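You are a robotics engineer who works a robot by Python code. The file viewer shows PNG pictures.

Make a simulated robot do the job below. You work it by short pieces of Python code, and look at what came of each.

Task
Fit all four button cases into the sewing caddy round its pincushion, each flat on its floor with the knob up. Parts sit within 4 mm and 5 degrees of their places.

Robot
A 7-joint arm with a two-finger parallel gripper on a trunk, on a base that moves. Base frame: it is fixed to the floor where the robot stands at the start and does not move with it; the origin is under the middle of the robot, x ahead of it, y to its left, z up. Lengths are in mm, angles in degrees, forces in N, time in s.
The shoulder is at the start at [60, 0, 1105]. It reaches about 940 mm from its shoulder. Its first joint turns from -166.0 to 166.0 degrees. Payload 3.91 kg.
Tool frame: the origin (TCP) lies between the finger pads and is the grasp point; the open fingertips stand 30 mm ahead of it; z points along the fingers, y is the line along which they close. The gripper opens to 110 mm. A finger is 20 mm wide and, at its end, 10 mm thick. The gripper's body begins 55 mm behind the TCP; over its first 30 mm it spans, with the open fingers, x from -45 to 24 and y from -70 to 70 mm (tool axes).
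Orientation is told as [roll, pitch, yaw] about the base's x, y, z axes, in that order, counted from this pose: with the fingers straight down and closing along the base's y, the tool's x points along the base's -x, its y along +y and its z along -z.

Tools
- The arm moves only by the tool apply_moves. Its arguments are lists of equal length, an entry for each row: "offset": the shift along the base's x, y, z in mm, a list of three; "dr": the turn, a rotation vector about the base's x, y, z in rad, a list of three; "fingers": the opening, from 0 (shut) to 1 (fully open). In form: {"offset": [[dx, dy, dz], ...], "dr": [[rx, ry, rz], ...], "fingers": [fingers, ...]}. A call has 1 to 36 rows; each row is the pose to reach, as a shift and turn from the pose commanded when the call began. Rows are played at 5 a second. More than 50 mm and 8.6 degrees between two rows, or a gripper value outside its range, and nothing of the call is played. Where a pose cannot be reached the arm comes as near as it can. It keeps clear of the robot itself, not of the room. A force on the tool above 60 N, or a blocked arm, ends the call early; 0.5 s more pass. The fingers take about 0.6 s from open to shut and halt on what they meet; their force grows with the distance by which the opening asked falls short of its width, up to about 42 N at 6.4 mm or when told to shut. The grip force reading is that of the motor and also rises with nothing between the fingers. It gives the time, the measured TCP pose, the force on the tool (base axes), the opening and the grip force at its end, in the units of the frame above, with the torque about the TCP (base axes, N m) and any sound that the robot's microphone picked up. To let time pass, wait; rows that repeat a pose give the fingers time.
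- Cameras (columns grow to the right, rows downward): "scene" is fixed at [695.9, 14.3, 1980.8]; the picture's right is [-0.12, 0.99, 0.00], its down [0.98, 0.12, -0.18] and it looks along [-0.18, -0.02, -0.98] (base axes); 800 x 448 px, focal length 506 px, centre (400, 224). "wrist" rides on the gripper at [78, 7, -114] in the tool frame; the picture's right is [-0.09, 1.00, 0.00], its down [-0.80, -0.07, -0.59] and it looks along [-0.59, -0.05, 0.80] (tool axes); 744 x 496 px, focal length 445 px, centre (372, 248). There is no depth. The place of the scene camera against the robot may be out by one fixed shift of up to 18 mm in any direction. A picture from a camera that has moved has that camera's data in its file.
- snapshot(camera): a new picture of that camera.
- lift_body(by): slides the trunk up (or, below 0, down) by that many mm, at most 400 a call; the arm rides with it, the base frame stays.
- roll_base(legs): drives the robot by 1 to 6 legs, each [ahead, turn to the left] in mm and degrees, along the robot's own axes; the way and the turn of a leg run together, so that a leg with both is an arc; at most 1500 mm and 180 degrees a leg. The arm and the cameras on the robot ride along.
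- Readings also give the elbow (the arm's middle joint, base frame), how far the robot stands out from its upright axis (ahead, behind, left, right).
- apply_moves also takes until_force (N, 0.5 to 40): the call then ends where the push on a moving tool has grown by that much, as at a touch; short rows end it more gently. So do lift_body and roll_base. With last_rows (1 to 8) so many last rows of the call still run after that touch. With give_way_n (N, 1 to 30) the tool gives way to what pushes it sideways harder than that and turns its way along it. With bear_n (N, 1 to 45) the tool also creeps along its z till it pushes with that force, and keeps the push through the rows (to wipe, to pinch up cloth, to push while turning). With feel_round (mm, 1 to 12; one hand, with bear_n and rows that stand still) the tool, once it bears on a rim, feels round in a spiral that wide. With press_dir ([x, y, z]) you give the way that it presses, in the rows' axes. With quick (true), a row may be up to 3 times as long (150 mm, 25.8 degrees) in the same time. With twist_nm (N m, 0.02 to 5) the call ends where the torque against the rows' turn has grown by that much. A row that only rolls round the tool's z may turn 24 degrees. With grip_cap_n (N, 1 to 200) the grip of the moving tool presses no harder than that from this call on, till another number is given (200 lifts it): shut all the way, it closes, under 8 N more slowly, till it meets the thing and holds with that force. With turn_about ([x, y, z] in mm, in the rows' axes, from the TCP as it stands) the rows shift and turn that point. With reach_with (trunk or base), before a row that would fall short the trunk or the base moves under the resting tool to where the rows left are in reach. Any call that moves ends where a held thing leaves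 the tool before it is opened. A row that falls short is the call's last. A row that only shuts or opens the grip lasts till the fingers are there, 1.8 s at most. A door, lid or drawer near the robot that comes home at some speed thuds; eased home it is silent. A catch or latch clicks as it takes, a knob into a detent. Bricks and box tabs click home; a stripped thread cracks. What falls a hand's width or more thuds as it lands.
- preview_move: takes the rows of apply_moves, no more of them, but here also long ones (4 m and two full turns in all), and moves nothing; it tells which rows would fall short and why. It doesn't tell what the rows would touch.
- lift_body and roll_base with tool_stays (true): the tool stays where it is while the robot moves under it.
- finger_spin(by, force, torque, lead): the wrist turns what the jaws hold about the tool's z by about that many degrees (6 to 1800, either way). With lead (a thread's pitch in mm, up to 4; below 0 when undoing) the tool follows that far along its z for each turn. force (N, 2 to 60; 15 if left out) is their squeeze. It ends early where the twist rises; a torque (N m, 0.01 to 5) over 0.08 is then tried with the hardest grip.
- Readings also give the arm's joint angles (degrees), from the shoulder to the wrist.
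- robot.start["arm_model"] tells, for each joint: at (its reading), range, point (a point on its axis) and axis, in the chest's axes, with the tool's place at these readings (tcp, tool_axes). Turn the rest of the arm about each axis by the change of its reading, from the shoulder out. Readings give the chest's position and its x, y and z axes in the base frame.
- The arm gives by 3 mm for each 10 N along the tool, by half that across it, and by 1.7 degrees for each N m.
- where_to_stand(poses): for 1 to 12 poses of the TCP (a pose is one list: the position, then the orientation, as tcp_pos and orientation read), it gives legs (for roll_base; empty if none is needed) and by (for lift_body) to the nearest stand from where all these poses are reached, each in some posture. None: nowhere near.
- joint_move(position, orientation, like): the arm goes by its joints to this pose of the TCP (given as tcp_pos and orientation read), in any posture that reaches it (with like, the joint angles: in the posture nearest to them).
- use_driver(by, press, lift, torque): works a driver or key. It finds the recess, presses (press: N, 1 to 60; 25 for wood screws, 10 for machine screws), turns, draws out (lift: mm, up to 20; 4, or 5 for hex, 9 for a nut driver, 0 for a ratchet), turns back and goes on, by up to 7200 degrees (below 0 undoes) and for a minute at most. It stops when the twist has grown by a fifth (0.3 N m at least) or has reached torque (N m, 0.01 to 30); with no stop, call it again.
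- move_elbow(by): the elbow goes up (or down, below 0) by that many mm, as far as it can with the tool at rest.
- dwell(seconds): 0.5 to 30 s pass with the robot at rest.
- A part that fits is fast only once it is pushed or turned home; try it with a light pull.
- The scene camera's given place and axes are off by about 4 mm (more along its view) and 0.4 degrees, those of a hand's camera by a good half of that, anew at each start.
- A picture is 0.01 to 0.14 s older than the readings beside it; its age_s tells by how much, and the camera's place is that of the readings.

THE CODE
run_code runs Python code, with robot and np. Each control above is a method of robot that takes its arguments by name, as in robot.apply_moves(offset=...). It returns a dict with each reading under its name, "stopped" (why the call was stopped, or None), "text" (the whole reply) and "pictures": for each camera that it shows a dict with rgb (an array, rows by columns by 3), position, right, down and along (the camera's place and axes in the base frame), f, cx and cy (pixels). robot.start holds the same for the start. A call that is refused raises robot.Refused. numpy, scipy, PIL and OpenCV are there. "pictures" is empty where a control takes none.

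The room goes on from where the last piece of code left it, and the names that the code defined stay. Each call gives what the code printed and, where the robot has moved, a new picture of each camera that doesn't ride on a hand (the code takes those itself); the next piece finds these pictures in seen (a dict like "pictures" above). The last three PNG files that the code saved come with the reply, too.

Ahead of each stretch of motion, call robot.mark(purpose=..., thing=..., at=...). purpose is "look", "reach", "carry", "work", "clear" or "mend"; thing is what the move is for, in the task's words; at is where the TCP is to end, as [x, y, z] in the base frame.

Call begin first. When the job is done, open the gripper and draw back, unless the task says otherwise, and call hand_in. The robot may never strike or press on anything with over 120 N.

Request:
begin()

```text
The code runs in /workdir/runs/start0.
time_s: 0.0
tcp_pos: [272.7, -299.8, 1198.9]
orientation: [0.0, 0.0, 0.0]
ft_force: [-0.3, -0.3, -0.4]
torque: [0.02, 0.0, 0.02]
grip_width: 109.9
grasp_force: 0.1
joint angles: [-33.9, -14.8, -76.9, 111.4, -15.1, 72.6, -37.9]
elbow: [6.0, -83.2, 1472.9]
trunk travel left (down, up): [-550.0, 60.0]
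robot x, y, heading: [-1.3, -1.7, -0.1]
stands out: [327.0, 250.0, 258.0, 370.0]
chest position: [0.8, -0.4, 1104.3]
chest axes: [[1.0, 0.0, 0.0], [0.0, 1.0, 0.0], [0.0, 0.0, 1.0]]
at 0 s; pictures: scene
```

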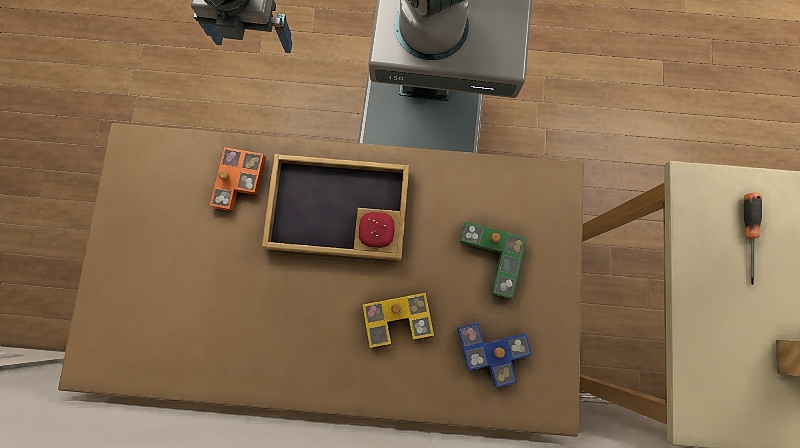

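```python
from PIL import Image
import cv2
s=robot.start
print({k:v for k,v in s.items() if k not in('pictures','text')})
for k,p in s['pictures'].items():
    print(k,{a:(b if a!='rgb' else b.shape) for a,b in p.items()})
sc=s['pictures']['scene']
im=Image.fromarray(sc['rgb'])
im.crop((190,125,440,285)).resize((1500,960),Image.BICUBIC).save('a.png')
im.crop((340,200,560,400)).resize((1320,1200),Image.BICUBIC).save('b.png')
w=robot.snapshot(camera='wrist')
print(w.keys(), w['text'])
wp=w['pictures']['wrist']
print({a:(b if a!='rgb' else b.shape) for a,b in wp.items()})
Image.fromarray(wp['rgb']).save('w0.png')
```

```text
{'stopped': None, 'time_s': 0.0, 'tcp_pos': [272.7, -299.8, 1198.9], 'orientation': [0.0, 0.0, 0.0], 'ft_force': [-0.3, -0.3, -0.4], 'torque': [0.02, 0.0, 0.02], 'grip_width': 109.9, 'grasp_force': 0.1, 'joint angles': [-33.9, -14.8, -76.9, 111.4, -15.1, 72.6, -37.9], 'elbow': [6.0, -83.2, 1472.9], 'trunk travel left (down, up)': [-550.0, 60.0], 'robot x, y, heading': [-1.3, -1.7, -0.1], 'stands out': [327.0, 250.0, 258.0, 370.0], 'chest position': [0.8, -0.4, 1104.3], 'chest axes': [[1.0, 0.0, 0.0], [0.0, 1.0, 0.0], [0.0, 0.0, 1.0]], 'arm_model': {'at': [-33.92, -14.8, -76.93, 111.44, -15.12, 72.57, -37.94], 'range': [[-164.0, 164.0], [-84.0, 118.0], [-147.0, 147.0], [2.0, 147.0], [-164.0, 164.0], [-115.0, 115.0], [-172.0, 172.0]], 'point': [[60.0, 0.0, -159.9], [60.0, 0.0, 0.1], [35.8, -16.2, 110.3], [6.9, -80.1, 369.6], [93.7, -160.3, 370.9], [272.8, -299.9, 299.6], [272.8, -299.9, 229.6]], 'axis': [[0.0, 0.0, -1.0], [-0.5581, 0.8298, 0.0], [-0.212, -0.1426, 0.9668], [0.6553, 0.7132, 0.2488], [0.7524, -0.5867, -0.2996], [0.6149, 0.7886, 0.0], [0.0, 0.0, -1.0]], 'slides': [False, False, False, False, False, False, False], 'tcp': [272.8, -299.9, 94.6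], 'tool_axes': [[-1.0, 0.0001, 0.0], [0.0001, 1.0, 0.0], [0.0, 0.0, -1.0]]}}
scene {'position': array([ 695.9,   14.3, 1980.8]), 'right': array([-0.1203,  0.9927,  0.    ]), 'down': array([ 0.9762,  0.1183, -0.1818]), 'along': array([-0.1805, -0.0219, -0.9833]), 'f': 506.2, 'cx': 400.0, 'cy': 224.0, 'age_s': 0.086, 'rgb': (448, 800, 3)}
wrist {'position': array([ 193.9, -292.8, 1312.9]), 'right': array([8.800e-02, 9.961e-01, 7.000e-04]), 'down': array([ 0.8014, -0.0712,  0.5939]), 'along': array([ 0.5917, -0.0517, -0.8045]), 'f': 445.4, 'cx': 372.0, 'cy': 248.0, 'age_s': 0.031, 'rgb': (496, 744, 3)}
dict_keys(['stopped', 'text', 'taken', 'pictures']) taken
{'position': array([ 193.9, -292.8, 1312.9]), 'right': array([8.800e-02, 9.961e-01, 7.000e-04]), 'down': array([ 0.8014, -0.0712,  0.5939]), 'along': array([ 0.5917, -0.0517, -0.8045]), 'f': 445.4, 'cx': 372.0, 'cy': 248.0, 'age_s': 0.031, 'rgb': (496, 744, 3)}
at 0 s; pictures: a.png, b.png, w0.png
```

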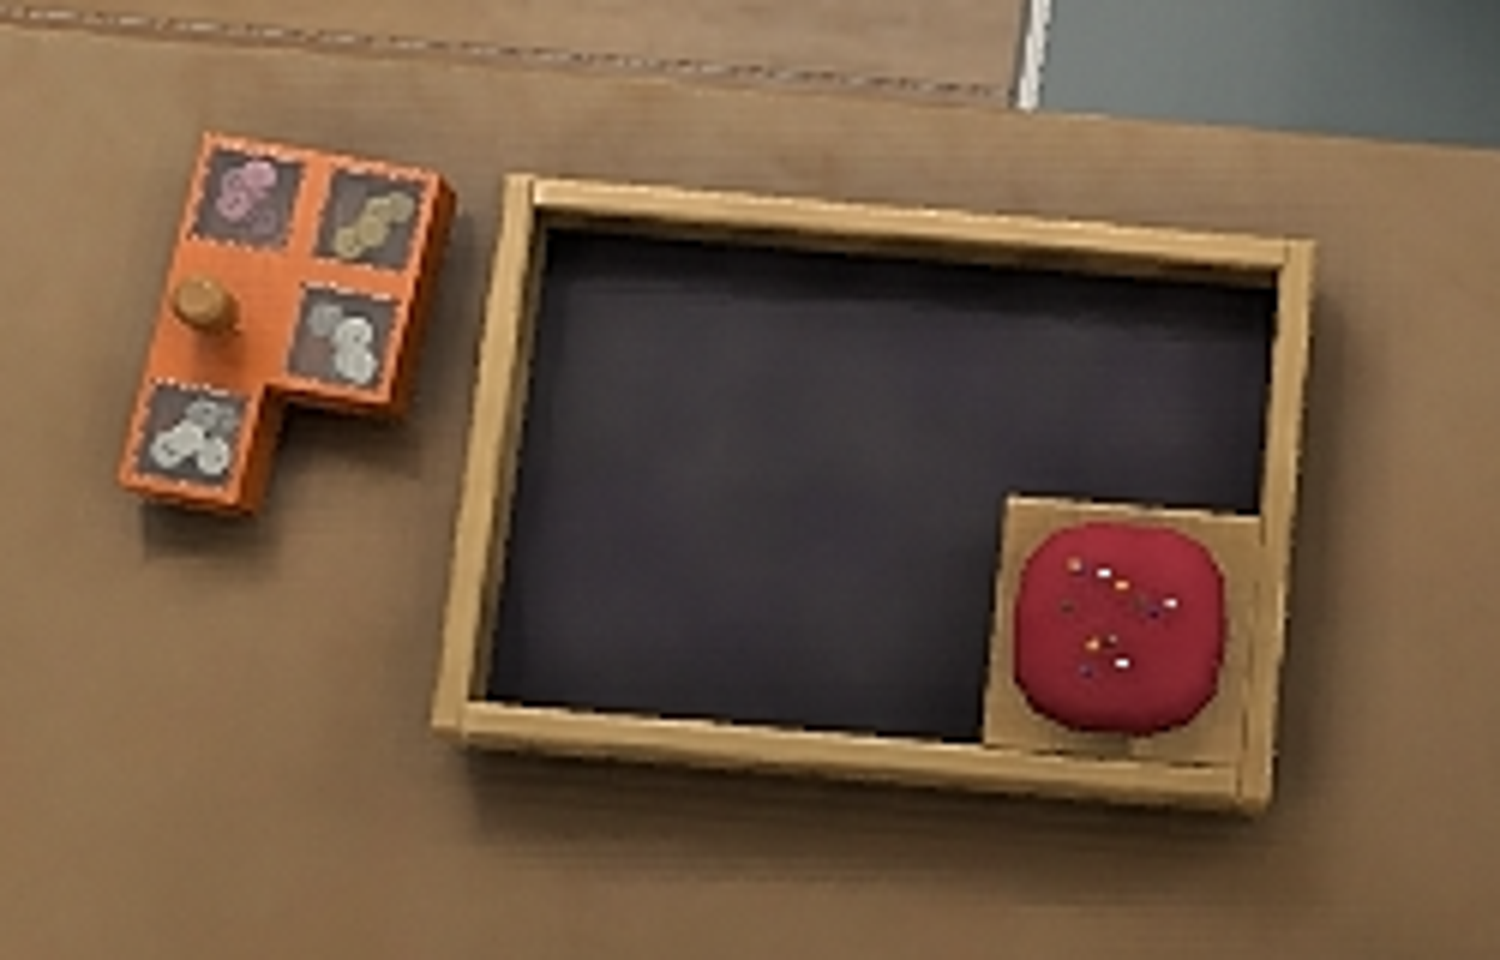

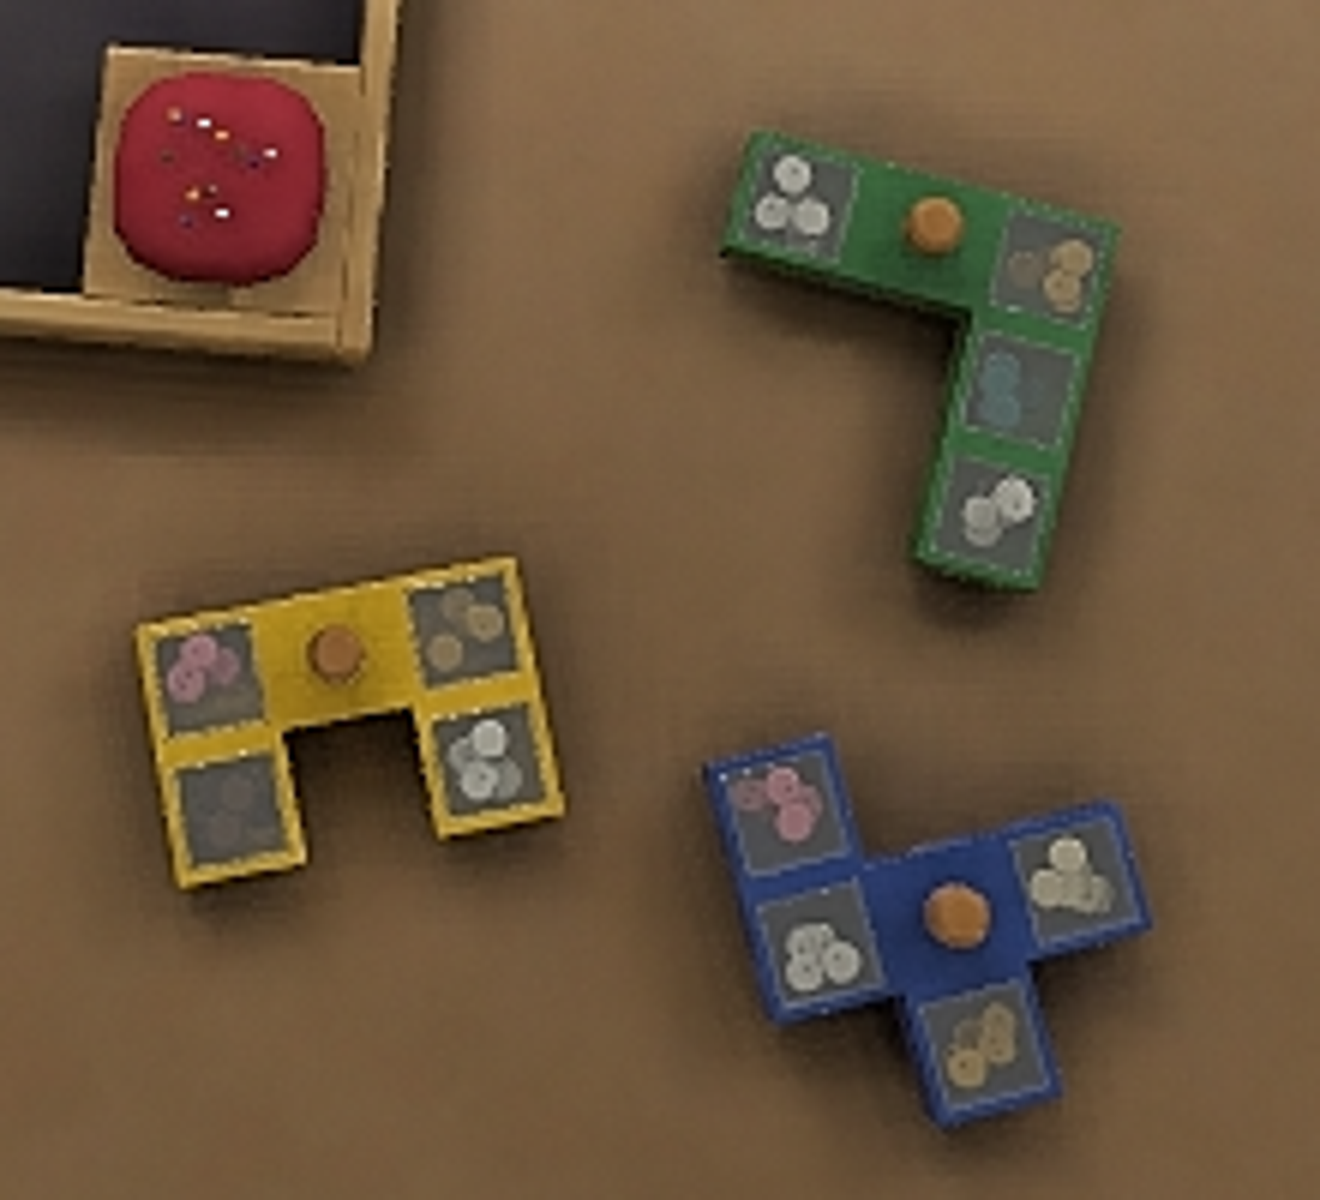

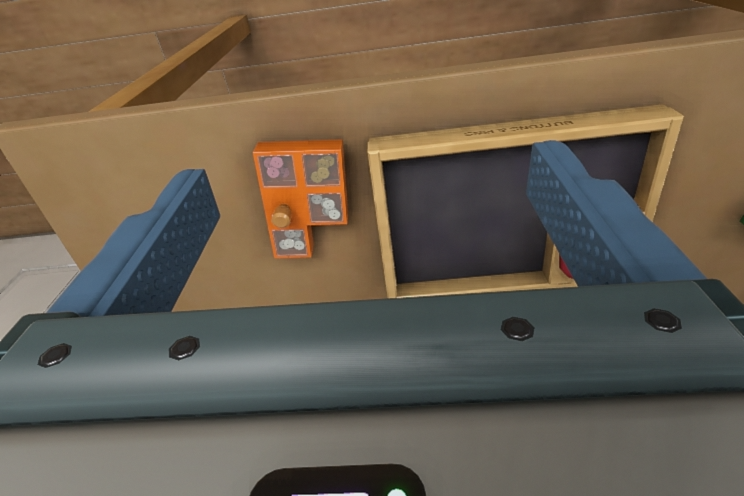

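```python
def ray(p,u,v):
    d=p['along']+p['right']*(u-p['cx'])/p['f']+p['down']*(v-p['cy'])/p['f']
    return p['position'],d/np.linalg.norm(d)
def onz(p,u,v,z):
    o,d=ray(p,u,v); return o+d*(z-o[2])/d[2]
def proj(p,X):
    X=np.asarray(X,float)-p['position']
    z=X@p['along']
    return np.stack([p['cx']+p['f']*(X@p['right'])/z,p['cy']+p['f']*(X@p['down'])/z],-1)
def tri(obs):
    A=np.zeros((3,3));b=np.zeros(3)
    for p,u,v in obs:
        o,d=ray(p,u,v);M=np.eye(3)-np.outer(d,d);A+=M;b+=M@o
    X=np.linalg.solve(A,b)
    return X,[np.linalg.norm(np.cross(X-ray(p,u,v)[0],ray(p,u,v)[1])) for p,u,v in obs]
def zoom(p,box,k,name):
    Image.fromarray(p['rgb']).crop(box).resize(((box[2]-box[0])*k,(box[3]-box[1])*k),Image.BICUBIC).save(name)
w0=wp
zoom(wp,(235,120,425,310),6,'a.png')
zoom(wp,(500,85,710,310),5,'b.png')
```

```text
at 0 s; pictures: a.png, b.png
```

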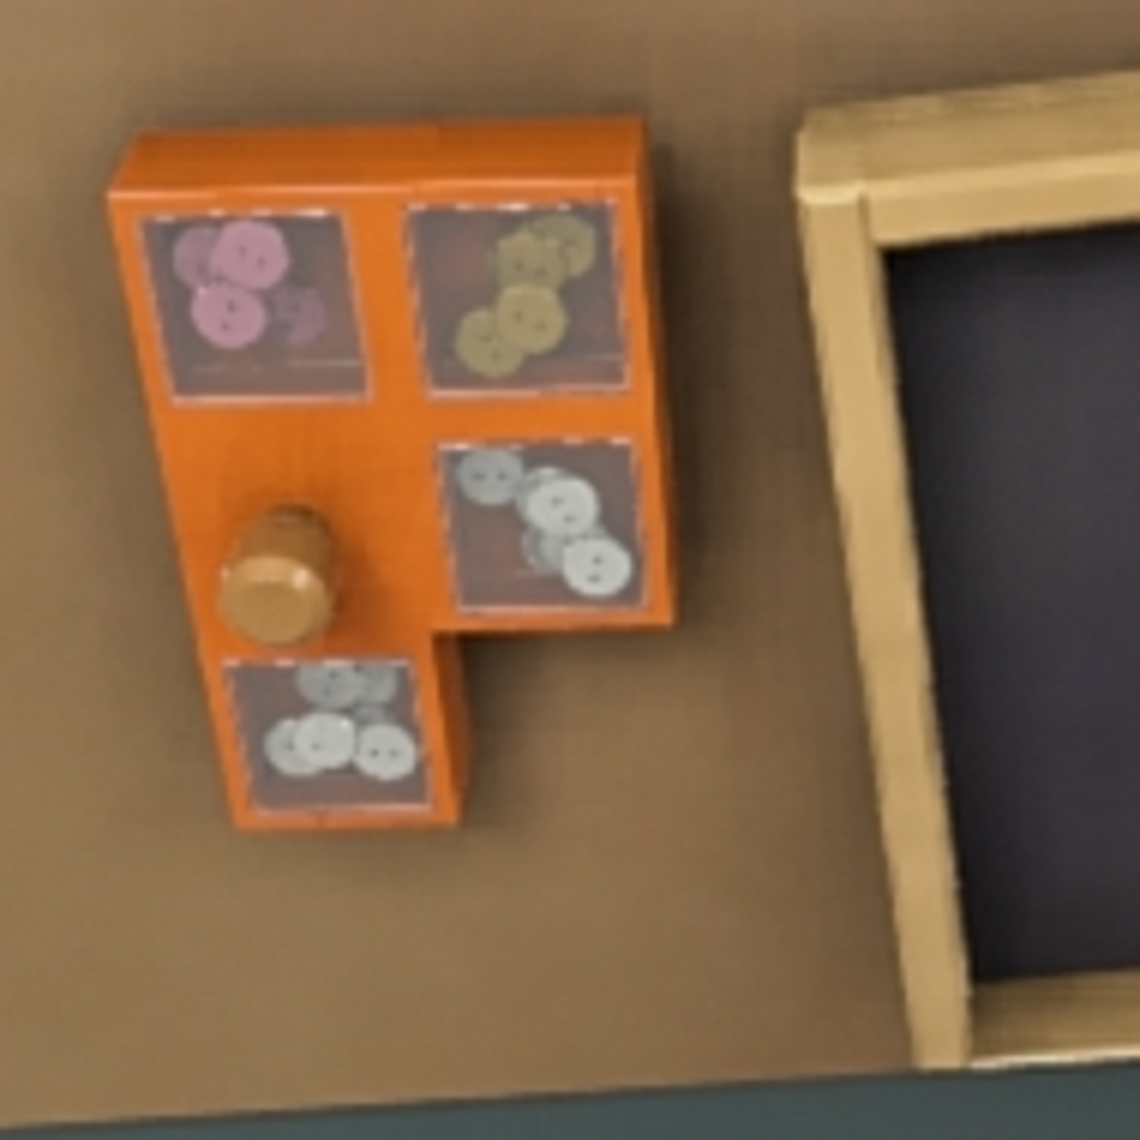

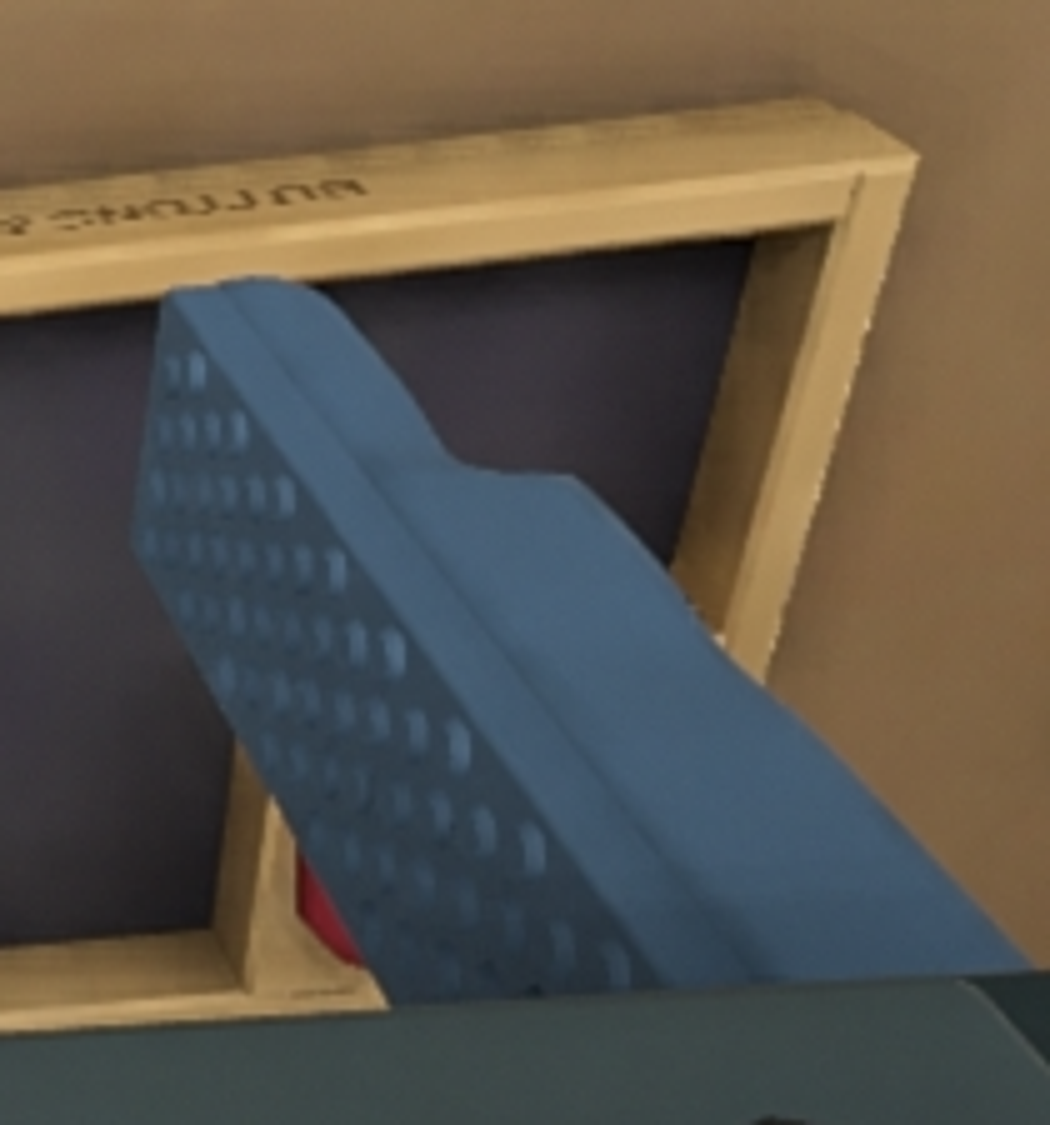

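```python
S=lambda x,y:(sc,190+x/6,125+y/6)
W=lambda x,y:(w0,235+x/6,120+y/6)
W2=lambda x,y:(w0,500+x/5,85+y/5)
pairs={'o1':(S(205,131),W(108,190)),'o2':(S(443,172),W(640,178)),'o3':(S(390,403),W(675,625)),'o4':(S(268,385),W(433,635)),'o5':(S(240,505),W(458,827)),'o6':(S(118,486),W(235,829)),
'knob':(S(200,300),W(277,598)),'c1':(S(505,174),W(797,192)),'c2':(S(1316,241),W2(920,157)),'ci1':(S(535,207),W(877,248)),'ci2':(S(1280,272),W2(835,222)),'ci4':(S(468,703),W(970,1055)),'pin':(S(983,745),W2(245,990))}
for k,v in pairs.items():
    X,e=tri(v);print(k,X.round(1),np.round(e,1))
```

```text
o1 [ 369.6 -425.1  896.3] [2.6 2.6]
o2 [ 375.1 -335.5  895.1] [3.8 3.8]
o3 [ 464.6 -340.4  894.3] [3.9 3.9]
o4 [ 463.  -386.   894.5] [3.7 3.7]
o5 [ 508.7 -388.7  893.8] [4.1 4.1]
o6 [ 506.6 -434.   892.7] [3.2 3.2]
knob [ 439.1 -407.6  916.2] [3. 3.]
c1 [ 375.9 -309.5  904. ] [3.5 3.5]
c2 [366.6  -8.3 900.6] [4.4 4.4]
ci1 [ 387.1 -296.9  903.4] [3.9 3.9]
ci2 [379.3 -19.9 899.3] [4. 4.]
ci4 [ 572.2 -291.4  900.4] [3.9 3.9]
pin [ 566.3 -105.3  901.5] [4.2 4.2]
at 0 s; pictures: none, as the robot has not moved
```

```python
# cells relative to the knob cell, (x index, y index)
shapes={'orange':[(-1,0),(-1,1),(0,0),(0,1),(1,0)],
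'green':[(0,-1),(0,0),(0,1),(1,1),(2,1)],
'yellow':[(0,-1),(0,0),(0,1),(1,-1),(1,1)],
'blue':[(-1,-1),(0,-1),(0,0),(0,1),(1,0)]}
free={(r,c) for r in range(4) for c in range(6) if not(r>=2 and c>=4)}
def rot(cs,k):
    for _ in range(k): cs=[(-b,a) for a,b in cs]
    return cs
sols=[]
def solve(names,fr,acc):
    if not names: sols.append(acc);return
    n=names[0]
    for k in range(4):
        cs=rot(shapes[n],k)
        for r,c in fr:
            s_={(r+a,c+b) for a,b in cs}
            if s_<=fr: solve(names[1:],fr-s_,acc+[(n,k,(r,c),s_)])
solve(list(shapes),free,[])
for so in sols:
    g=[['.']*6 for _ in range(4)]
    for n,k,kn,s_ in so:
        for r,c in s_: g[r][c]=n[0].upper() if (r,c)==kn else n[0]
    print('\n'.join(''.join(r) for r in g),[(n,k*90,kn) for n,k,kn,_ in so])
B=lambda x,y,z=894:onz(sc,340+x/6,200+y/6,z)
for n,pts in {'green':[(752,130),(1122,222),(1038,590),(912,556),(968,313),(722,248)],'yellow':[(135,625),(517,557),(565,813),(440,837),(416,706),(285,730),(307,862),(180,888)],'blue':[(703,765),(828,733),(863,865),(1115,800),(1152,927),(1030,960),(1062,1093),(940,1127),(903,995),(778,1025)]}.items():
    print(n,[B(*p)[:2].round(1).tolist() for p in pts])
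print([B(*p,916).round(1) for p in [(936,224),(337,654),(958,914)]])
```

```text
gggoOo
Gbyyoo
gBbY..
bbyy.. [('orange', 270, (0, 4)), ('green', 90, (1, 0)), ('yellow', 270, (2, 3)), ('blue', 90, (2, 1))]
green [[474.1, 131.2], [491.7, 267.5], [627.0, 247.9], [620.5, 202.5], [531.5, 214.9], [518.6, 124.6]]
yellow [[677.7, -68.1], [637.7, 63.4], [723.9, 89.9], [737.3, 47.4], [693.7, 33.9], [707.4, -10.9], [751.4, 2.4], [765.4, -40.4]]
blue [[701.8, 136.1], [685.5, 178.6], [729.1, 194.9], [696.4, 280.5], [737.9, 296.5], [754.1, 255.3], [797.0, 269.8], [813.2, 229.1], [771.1, 212.6], [786.2, 170.6]]
[array([504.5, 196.9, 916. ]), array([679.4,   4.3, 916. ]), array([740.7, 224.8, 916. ])]
at 0 s; pictures: none, as the robot has not moved
```

```python
from scipy.spatial.transform import Rotation as Rot
print(onz(*W(277,598),916))
poses={'o_pick':[439,-404,927,0,0,86.5],'o_place':[403,-85,932,0,0,1.8],'g_pick':[504,203,927,0,0,-7.4],'g_place':[455,-270,932,0,0,91.8],
'y_pick':[679,10,927,0,0,16.9],'y_place':[497,-130,932,0,0,-88.2],'b_pick':[741,231,927,0,0,-69],'b_place':[500,-222,932,0,0,1.8],'b_hover':[741,231,1010,0,0,-69]}
r=robot.where_to_stand(poses=list(poses.values()));print(r['text'])
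p0=np.array(s['tcp_pos'])
for k,p in poses.items():
    r=robot.preview_move(offset=[list(np.array(p[:3])-p0)],dr=[[0,0,np.radians(p[5])]],fingers=[0.4]);print(k,r['text'])
```

```text
[ 440.20032948 -410.7322533   916.        ]
legs: [[0.0, 45.0], [106.1, 0.0], [0.0, -45.0]]
by: 0.0
o_pick every row is in reach
o_place every row is in reach
g_pick every row is in reach
g_place every row is in reach
y_pick every row is in reach
y_place every row is in reach
b_pick every row is in reach
b_place every row is in reach
b_hover every row is in reach
at 0 s; pictures: scene
```

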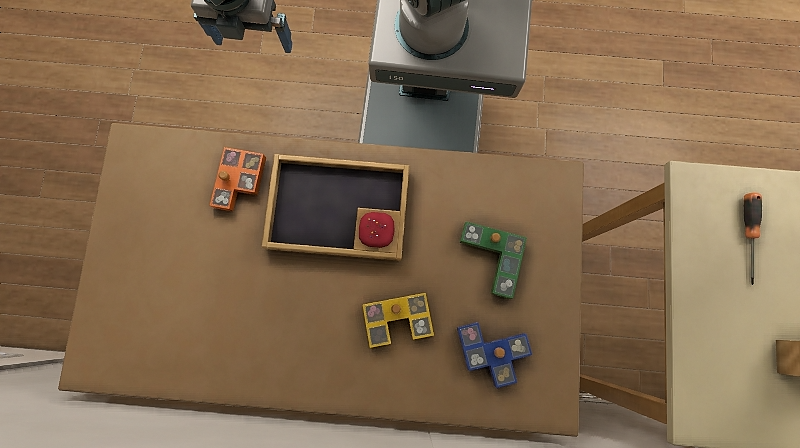

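```python
from scipy.interpolate import PchipInterpolator
cmd={'p':np.array(s['tcp_pos'],float),'R':Rot.identity(),'f':1.0}
def Ry(yaw,roll=0,pitch=0): return Rot.from_euler('xyz',[roll,pitch,yaw],degrees=True)
last={'r':s}
def brief(r):
    print({k:r.get(k) for k in ['stopped','time_s','tcp_pos','orientation','ft_force','torque','grip_width','grasp_force','joint angles','elbow']})
def plan(wps,vmax=42,wmax=8.0,nmin=2):
    # wps: list of (x,y,z,yaw,fingers); smooth path from the commanded pose
    y0=cmd['R'].as_euler('xyz',degrees=True)[2]
    P=np.array([[*cmd['p'],y0,cmd['f']]]+[list(w) for w in wps],float)
    seg=np.maximum(np.linalg.norm(np.diff(P[:,:3],axis=0),axis=1)/vmax,np.abs(np.diff(P[:,3]))/wmax)+1e-6
    t=np.r_[0,np.cumsum(seg)]
    F=PchipInterpolator(t,P,axis=0) if len(P)>2 else (lambda x:P[0]+np.outer(x/t[-1],P[1]-P[0]))
    tt=np.linspace(0,t[-1],2000);Q=F(tt)
    ds=np.maximum(np.linalg.norm(np.diff(Q[:,:3],axis=0),axis=1)/vmax,np.abs(np.diff(Q[:,3]))/wmax)+1e-9
    L=np.r_[0,np.cumsum(ds)]
    ramp=2.0
    n=max(nmin,int(np.ceil(L[-1]+ramp)))
    u=np.linspace(0,n,4001);v=np.minimum(1,np.minimum(u,n-u)/min(ramp,n/2));c=np.r_[0,np.cumsum((v[1:]+v[:-1])/2)];c=c/c[-1]*L[-1]
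    return F(np.interp(np.interp(np.arange(1,n+1),u,c),L,tt))
def play(rows,preview=False,**kw):
    off=[(q[:3]-cmd['p']).tolist() for q in rows]
    dr=[(Ry(q[3])*cmd['R'].inv()).as_rotvec().tolist() for q in rows]
    fi=[float(np.clip(q[4],0,1)) for q in rows]
    if preview:
        r=robot.preview_move(offset=off,dr=dr,fingers=fi);print(len(rows),r['text']);return r
    r=robot.apply_moves(offset=off,dr=dr,fingers=fi,**kw)
    last['r']=r
    if r['stopped']:
        cmd['p']=np.array(r['tcp_pos']);cmd['R']=Ry(r['orientation'][2]);print(r['text'])
    else:
        cmd['p']=np.array(rows[-1][:3]);cmd['R']=Ry(rows[-1][3])
    cmd['f']=fi[-1]
    brief(r);return r
views={}
def snap(name):
    p=robot.snapshot(camera='wrist')['pictures']['wrist'];p['tcp']=np.array(last['r']['tcp_pos']);p['ori']=np.array(last['r']['orientation']);views[name]=p
    Image.fromarray(p['rgb']).resize((1488,992),Image.BICUBIC).save(name+'.png');return p
w0['tcp']=np.array(s['tcp_pos']);w0['ori']=np.zeros(3);views['w0']=w0
robot.mark(purpose='reach',thing='orange button case',at=[440,-410,928])
rows=plan([(440,-410,1005,86.5,0.45)])
play(rows,preview=True)
r=play(rows);print(r['text'])
snap('w1');
```

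```text
13 every row is in reach
{'stopped': None, 'time_s': 3.3, 'tcp_pos': [440.8, -410.4, 1004.6], 'orientation': [0.4, -0.2, 86.7], 'ft_force': [-1.1, 0.7, 0.3], 'torque': [0.0, -0.02, 0.01], 'grip_width': 49.0, 'grasp_force': 0.0, 'joint angles': [-92.9, -57.2, -111.9, 89.8, -55.1, 72.1, -96.2], 'elbow': [110.6, -324.6, 1295.8]}
time_s: 3.3
tcp_pos: [440.8, -410.4, 1004.6]
orientation: [0.4, -0.2, 86.7]
ft_force: [-1.1, 0.7, 0.3]
torque: [0.0, -0.02, 0.01]
grip_width: 49.0
grasp_force: 0.0
joint angles: [-92.9, -57.2, -111.9, 89.8, -55.1, 72.1, -96.2]
elbow: [110.6, -324.6, 1295.8]
joints allow a turn about the tool's z of: [280.0, -80.0]
trunk travel left (down, up): [-550.0, 60.0]
robot x, y, heading: [-1.3, -1.7, -0.1]
stands out: [498.0, 250.0, 258.0, 515.0]
chest position: [-0.8, -0.9, 1104.1]
chest axes: [[1.0, 0.0, 0.0], [0.0, 1.0, 0.0001], [0.0, -0.0001, 1.0]]
at 3 s; pictures: scene, w1.png
```

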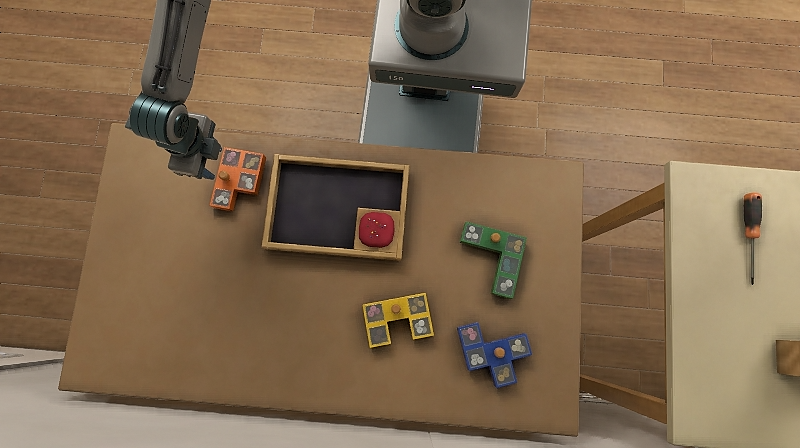

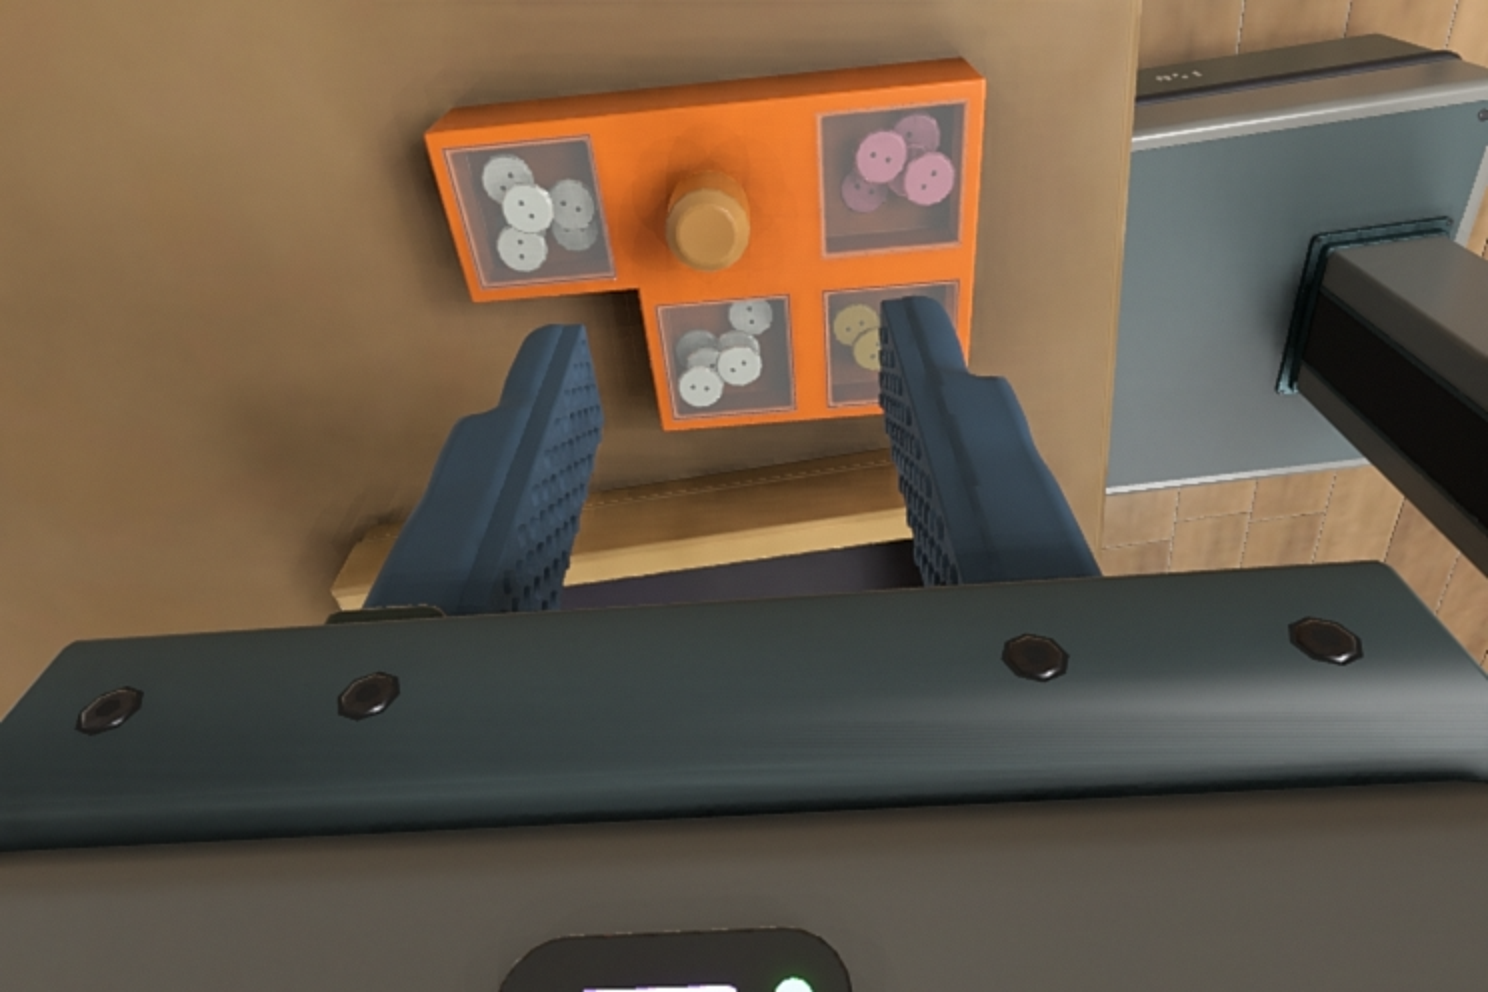

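```python
w1=views['w1']
V=lambda p,x,y:(p,x/2,y/2)
pairs={'o1':(V(w1,986,79),W(108,190)),'o3':(V(w1,665,431),W(675,625)),'o4':(V(w1,639,289),W(433,635)),'o5':(V(w1,473,303),W(458,827)),'o6':(V(w1,424,133),W(235,829)),
'knob':(V(w1,708,236),W(277,603)),'o1b':(V(w1,963,57),W(138,133))}
for k,v in pairs.items():
    X,e=tri(v);print(k,X.round(1),np.round(e,1))
R0=np.diag([-1.,1,-1])
def toolR(p): return Rot.from_euler('xyz',p['ori'],degrees=True).as_matrix()@R0
for p in (w0,w1):
    R=toolR(p);print(R.T@(p['position']-p['tcp']),R.T@p['right'],R.T@p['down'],R.T@p['along'])
zoom(w1,(200,20,510,230),5,'a.png')
```

```text
o1 [ 375.6 -431.7  883.8] [0.2 0.2]
o3 [ 472.3 -345.2  885.4] [0.3 0.3]
o4 [ 470.3 -391.7  885.4] [0.2 0.2]
o5 [ 516.8 -394.7  885.6] [0.3 0.3]
o6 [ 514.4 -440.   884.4] [0.5 0.5]
knob [ 446.3 -412.7  908.9] [0.8 0.8]
o1b [ 376.  -431.9  858.3] [0.1 0.1]
[  78.8    7.  -114. ] [-8.800e-02  9.961e-01 -7.000e-04] [-0.8014 -0.0712 -0.5939] [-0.5917 -0.0517  0.8045]
[  77.49034918    8.72101974 -113.31306014] [-8.82326110e-02  9.96047626e-01  8.61640920e-04] [-0.80109311 -0.07038102 -0.59441312] [-0.59202371 -0.05325403  0.80421927]
at 3 s; pictures: a.png
```

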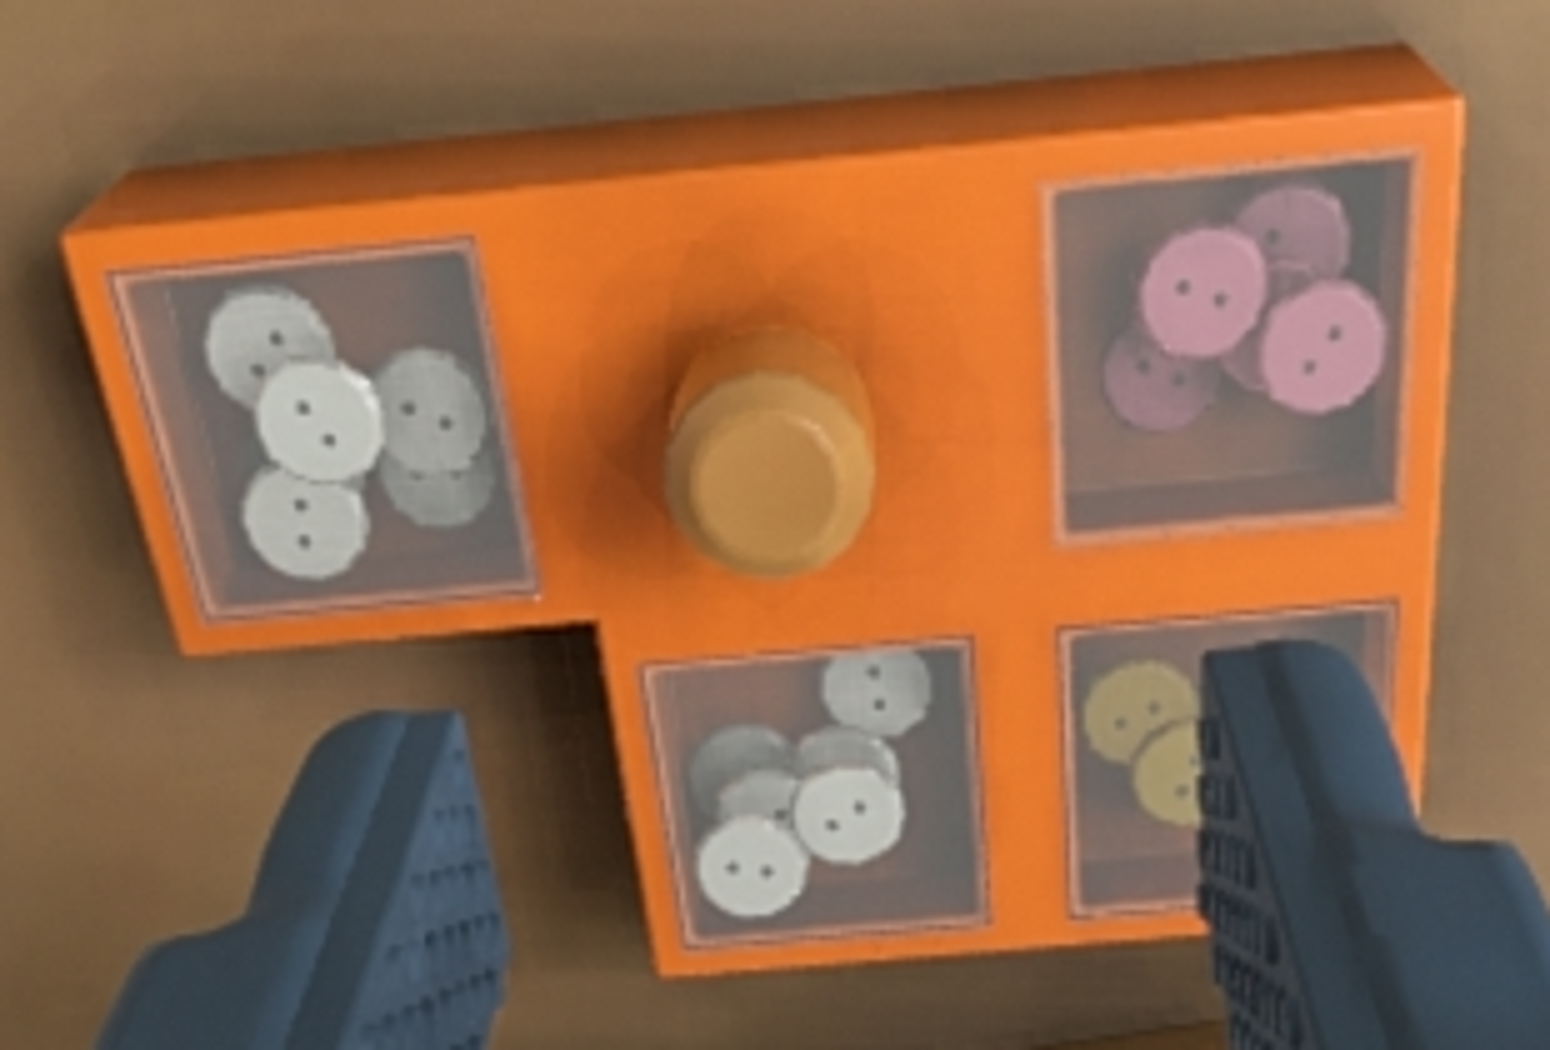

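```python
camR=np.array([[-0.0881,0.9961,0.0],[-0.8013,-0.0709,-0.5941],[-0.5918,-0.0523,0.8044]]).T
u_,_,v_=np.linalg.svd(camR);camR=u_@v_
camT=np.array([78.,7,-114])
tc={'position':camT,'right':camR[:,0],'down':camR[:,1],'along':camR[:,2],'f':445.4,'cx':372,'cy':248}
for nm,(u,v,y) in {'L0n':(205,169,-55),'L0f':(220,216,-55),'R0n':(533,144,55),'R0f':(526.4,193,55),'L1n':(292,162.4,-24.75),'L1f':(302,211,-24.75),'R1n':(440.6,150.4,24.75),'R1f':(439.6,200,24.75)}.items():
    o,d=ray(tc,u,v);print(nm,(o+d*(y-o[1])/d[1]).round(1),onz(tc,u,v,30).round(1))
def toolpose(p):
    Rc=np.stack([p['right'],p['down'],p['along']],1);R=Rc@camR.T
    return p['position']-R@camT,Rot.from_matrix(R@R0).as_euler('xyz',degrees=True)
print(toolpose(w0),toolpose(w1))
for i in range(3):
    p=robot.snapshot(camera='wrist')['pictures']['wrist'];print(p['position'],p['right'],np.abs(p['rgb'].astype(int)-w1['rgb']).mean())
```

```text
L0n [ 15.5 -55.   22.5] [ 12.1 -58.4  30. ]
L0f [ -2.7 -55.   21.7] [ -7.7 -58.8  30. ]
R0n [13.4 55.  25.6] [11.3 56.5 30. ]
R0f [-5.3 55.  25.6] [-7.9 56.5 30. ]
L1n [ 16.4 -24.8  20. ] [ 11.9 -27.1  30. ]
L1f [ -2.  -24.8  19.5] [ -8.3 -27.2  30. ]
R1n [12.6 24.8 28.2] [11.8 25.  30. ]
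R1f [-8.5 24.8 30.7] [-8.  24.7 30. ]
(array([ 271.88801041, -299.71289484, 1198.88675171]), array([0.03946547, 0.00852371, 0.00619519])) (array([ 439.24003731, -409.76303674, 1003.94936583]), array([ 0.34371798, -0.21669858, 86.69162876]))
[ 428.4 -487.7 1117.7] [-0.9893  0.1454  0.0064] 3.4241431451612905
[ 428.4 -487.7 1117.7] [-0.9893  0.1454  0.0064] 0.9381386215169384
[ 428.4 -487.7 1117.7] [-0.9893  0.1454  0.0064] 3.47206053445485
at 3 s; pictures: none, as the robot has not moved
```

```python
from scipy.optimize import least_squares
from scipy.ndimage import map_coordinates,gaussian_filter
views['sc']=sc
def outline(cells):
    E={}
    for r,c in cells:
        q=[(r-.5,c-.5),(r+.5,c-.5),(r+.5,c+.5),(r-.5,c+.5)]
        for i in range(4):
            a,b=q[i],q[(i+1)%4]
            if (b,a) in E: del E[(b,a)]
            else: E[(a,b)]=1
    nx={a:b for a,b in E};st=min(nx);L=[st]
    while nx[L[-1]]!=st:L.append(nx[L[-1]])
    L=np.array(L);out=[];ins=[]
    for i in range(len(L)):
        d0=L[i]-L[i-1];d1=L[(i+1)%len(L)]-L[i]
        if abs(d0[0]*d1[1]-d0[1]*d1[0])>.5:
            out.append(L[i]);ins.append(np.array([-d0[1],d0[0]])+np.array([-d1[1],d1[0]]))
    return np.array(out),np.array(ins)
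OL={n:outline(c) for n,c in shapes.items()}
PAR={};PRI={}
def addp(k,v,sig=None):
    PAR[k]=np.atleast_1d(np.array(v,float));PRI[k]=(PAR[k].copy(),np.broadcast_to(np.array(1e3 if sig is None else sig,float),PAR[k].shape).copy())
addp('wc',[0]*6,[2.3]*3+[.23]*3);addp('scc',[0]*6,[12]*3+[.4]*3)
addp('a',47,3);addp('c',0.7,2);addp('h',26,4);addp('zt',858.5,10);addp('kh',24,4)
addp('orange',[446,-412.7,-3.5]);addp('green',[510,194,-7.4]);addp('yellow',[686,-2,16.9]);addp('blue',[748,222,20.9])
addp('cad',[484,-160,1.8]);addp('cin',[95,142],5);addp('cw',11,3);addp('crim',33,5);addp('cfl',5,4);addp('cpin',[0,47],3)
def cam(name,P=None):
    P=P or PAR;p=views[name]
    Rc=np.stack([p['right'],p['down'],p['along']],1);u_,_,v_=np.linalg.svd(Rc);Rc=u_@v_
    if name.startswith('sc'):
        e=P['scc'];pos=p['position']+e[:3];Rc=Rot.from_rotvec(np.radians(e[3:])).as_matrix()@Rc
    else:
        e=P['wc'];Rt=Rc@camR.T
        pos=p['position']+Rt@e[:3];Rc=Rt@Rot.from_rotvec(np.radians(e[3:])).as_matrix()@camR
        if 'v_'+name in P:
            e=P['v_'+name];pos=pos+e[:3];Rc=Rot.from_rotvec(np.radians(e[3:])).as_matrix()@Rc
    return dict(p,position=pos,right=Rc[:,0],down=Rc[:,1],along=Rc[:,2])
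def r2(a): a=np.radians(a);return np.array([[np.cos(a),-np.sin(a)],[np.sin(a),np.cos(a)]])
def place3(P,key,xy,z):
    # key: 3 numbers = lying level on the table (or caddy floor if it ends in _in); 6 numbers = free pose of the top face's knob centre
    q=P[key];xy=np.atleast_2d(xy)
    if len(q)==3:
        z0=P['zt'][0]+P['h'][0]+(P['cfl'][0] if '_in' in key else 0)
        return np.c_[xy@r2(q[2]).T+q[:2],np.full(len(xy),z0+z)]
    return Rot.from_euler('xyz',q[3:],degrees=True).apply(np.c_[xy,np.full(len(xy),z)])+q[:3]
def poly(P,n): o,i=OL[n];return o*P['a'][0]+i*P['c'][0]
def cad3(P,xy,z,key='cad'):
    q=P[key];xy=np.atleast_2d(xy);return np.c_[xy@r2(q[2]).T+q[:2],np.full(len(xy),P['zt'][0]+z)]
SQ=np.array([[-1,-1],[1,-1],[1,1],[-1,1.]])
def edge3(P,e):
    key,kind,i=e
    if key.startswith('cad'):
        if kind in('in','fl'): L=SQ*P['cin']
        elif kind in('out','bot'): L=SQ*(P['cin']+P['cw'])
        else: L=np.array([P['cpin'],[P['cin'][0],P['cpin'][1]],P['cin'],[P['cpin'][0],P['cin'][1]]])
        z={'in':P['crim'][0],'out':P['crim'][0],'pin':P['crim'][0]+P.get('cpz',[0])[0],'fl':P['cfl'][0],'pinfl':P['cfl'][0],'bot':0}[kind]
        return cad3(P,L[[i,(i+1)%4]],z,key)
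    L=poly(P,key.split('_')[0])
    return place3(P,key,L[[i,(i+1)%len(L)]],0 if kind=='top' else -P['h'][0])
def draw(name,edges,box=None,k=2,fn='a.png',pts=True):
    p=cam(name);H,Wd=p['rgb'].shape[:2];box=box or (0,0,Wd,H)
    im=np.array(Image.fromarray(p['rgb']).crop(box).resize(((box[2]-box[0])*k,(box[3]-box[1])*k),Image.BICUBIC))
    for e in edges:
        X=edge3(PAR,e)
        if ((X-p['position'])@p['along']).min()<5: continue
        q=(proj(p,X)-box[:2])*k-.5
        cv2.line(im,tuple((q[0]*16).astype(int).tolist()),tuple((q[1]*16).astype(int).tolist()),(0,255,255),1,cv2.LINE_AA,4)
        m=q.mean(0);cv2.putText(im,e[1][0]+str(e[2]),(int(m[0]),int(m[1])),0,.45,(255,255,255),1)
    if pts:
        for (v,e),o in OBS.items():
            if v==name:
                for q in o['pts']: cv2.circle(im,tuple(((q-box[:2])*k-.5).round().astype(int).tolist()),1,(255,0,255),-1)
    Image.fromarray(im).save(fn)
OBS={};PTS=[]
def tops(key): return [(key,'top',i) for i in range(len(OL[key.split('_')[0]][0]))]
def cads(*kinds,key='cad'): return [(key,k,i) for k in kinds for i in range(4)]
def pt3(P,t):
    key,kind,i=t
    if kind=='knob': return place3(P,key,[0,0],P['kh'][0])[0]
    return edge3(P,t)[0]
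def resid(P,detail=False):
    C={};out=[];det=[]
    def gc(v):
        if v not in C:C[v]=cam(v,P)
        return C[v]
    for v,t,uv,sg in PTS:
        d=proj(gc(v),pt3(P,t))-uv;out+=list(d/sg);det.append((v,t,d.round(2)))
    for (v,e),o in OBS.items():
        p=gc(v);X=edge3(P,e)-p['position'];n=np.cross(X[0],X[1]);l=np.array([n@p['right'],n@p['down'],n@p['along']*p['f']]);l/=np.hypot(l[0],l[1])
        d=(o['ends']-[p['cx'],p['cy']])@l[:2]+l[2];out+=list(d/o['sig']);det.append((v,e,d.round(2)))
    return det if detail else np.array(out)
def fit(keys=None,show=True):
    keys=keys or list(PAR);sz=np.cumsum([0]+[len(PAR[k]) for k in keys])
    def un(x):
        P=dict(PAR);P.update({k:x[sz[i]:sz[i+1]] for i,k in enumerate(keys)});return P
    def f(x):
        P=un(x);r=resid(P);r=np.sign(r)*np.sqrt(2*4*(np.sqrt(1+r*r/4)-1))
        return np.r_[r,np.concatenate([(P[k]-PRI[k][0])/PRI[k][1] for k in keys]),extra(P)]
    so=least_squares(f,np.concatenate([PAR[k] for k in keys]),method='lm',x_scale=1.0,diff_step=None)
    PAR.update({k:v.copy() for k,v in un(so.x).items()})
    sd=np.sqrt(np.diag(np.linalg.inv(so.jac.T@so.jac)))
    if show:
        print('cost',round(so.cost,1),'n',len(so.fun)-len(so.x))
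        for i,k in enumerate(keys):
            if show is True or k in show: print(k,PAR[k].round(2),'+-',sd[sz[i]:sz[i+1]].round(2))
def extra(P): return np.zeros(0)
print(OL['orange'][0])
for v in('w0','w1'):addp('v_'+v,[0]*6,[.4]*3+[.03]*3)
def near(v,key,kind,uv,sg):
    es=tops(key) if kind=='top' else [(key,kind,i) for i in range(4)]
    d=[np.linalg.norm(proj(cam(v),pt3(PAR,e))-uv) for e in es];PTS.append((v,es[int(np.argmin(d))],np.array(uv,float),sg))
for q in [(986,79),(665,431),(639,289),(473,303),(424,133)]: near('w1','orange','top',(q[0]/2,q[1]/2),.7)
for q in [(108,190),(640,178),(675,625),(433,635),(458,827),(235,829)]: near('w0','orange','top',W(*q)[1:],.7)
for q in [(205,131),(443,172),(390,403),(268,385),(240,505),(118,486)]: near('sc','orange','top',S(*q)[1:],.7)
for n,pts in {'green':[(752,130),(1122,222),(1038,590),(912,556),(968,313),(722,248)],'yellow':[(135,625),(517,557),(565,813),(440,837),(416,706),(285,730),(307,862),(180,888)],'blue':[(703,765),(828,733),(863,865),(1115,800),(1152,927),(1030,960),(1062,1093),(940,1127),(903,995),(778,1025)]}.items():
    for q in pts: near('sc',n,'top',(340+q[0]/6,200+q[1]/6),.7)
for v,kind,q in [('sc','out',S(505,174)),('sc','out',S(1316,241)),('sc','out',S(433,725)),('sc','out',S(1272,800)),('w0','out',W(797,192)),('w0','out',W2(920,157)),('sc','in',S(535,207)),('sc','in',S(1280,272)),('sc','in',S(468,703)),('w0','in',W(877,248)),('w0','in',W2(835,222)),('w0','in',W(970,1055)),('sc','pin',S(1008,493)),('sc','pin',S(983,745)),('w0','pin',W2(245,990))]:
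    near(v,'cad',kind,q[1:],1.)
PTS.append(('w1',('orange','knob',0),np.array([200+767/5,20+478/5]),.5))
PTS.append(('w0',('orange','knob',0),np.array(W(277,605)[1:]),.7))
PTS.append(('w1',('orange','bot',0),np.array([963/2,57/2]),.7));PTS.append(('w0',('orange','bot',0),np.array(W(138,133)[1:]),.7))
fit()
draw('w1',tops('orange')+cads('in','out'),fn='a.png');draw('w0',tops('orange')+cads('in','out','pin','fl'),(230,80,720,320),3,fn='b.png')
draw('sc',tops('orange')+tops('green')+tops('yellow')+tops('blue')+cads('in','out','pin'),(190,130,560,400),4,fn='c.png')
```

```text
[[-1.5 -0.5]
 [ 1.5 -0.5]
 [ 1.5  0.5]
 [ 0.5  0.5]
 [ 0.5  1.5]
 [-1.5  1.5]]
cost 10.0 n 120
wc [-0.84  0.86  0.25  0.11  0.06 -0.07] +- [1.59 1.24 2.21 0.16 0.16 0.2 ]
scc [ 7.63 -3.46  5.31 -0.03 -0.17 -0.07] +- [6.59 6.02 5.91 0.29 0.31 0.26]
a [46.5] +- [0.35]
c [0.57] +- [0.19]
h [26.17] +- [1.09]
zt [859.36] +- [3.09]
kh [23.52] +- [0.74]
orange [ 446.14 -412.68   -3.1 ] +- [0.8  0.93 0.23]
green [513.99 193.92  -7.87] +- [2.82 3.32 0.52]
yellow [6.8997e+02 4.0000e-01 1.7230e+01] +- [2.64 2.32 0.53]
blue [753.17 223.77  21.  ] +- [3.59 3.57 0.48]
cad [ 481.57 -157.27    1.94] +- [1.29 1.17 0.25]
cin [ 93.29 140.32] +- [0.76 0.98]
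cw [11.9] +- [0.54]
crim [35.36] +- [1.81]
cfl [5.] +- [4.]
cpin [ 0.12 47.74] +- [1.87 1.08]
v_w0 [ 0.02 -0.    0.01 -0.   -0.    0.  ] +- [0.4  0.4  0.39 0.03 0.03 0.03]
v_w1 [-0.03  0.01 -0.02 -0.   -0.   -0.  ] +- [0.4  0.4  0.39 0.03 0.03 0.03]
at 3 s; pictures: a.png, b.png, c.png
```

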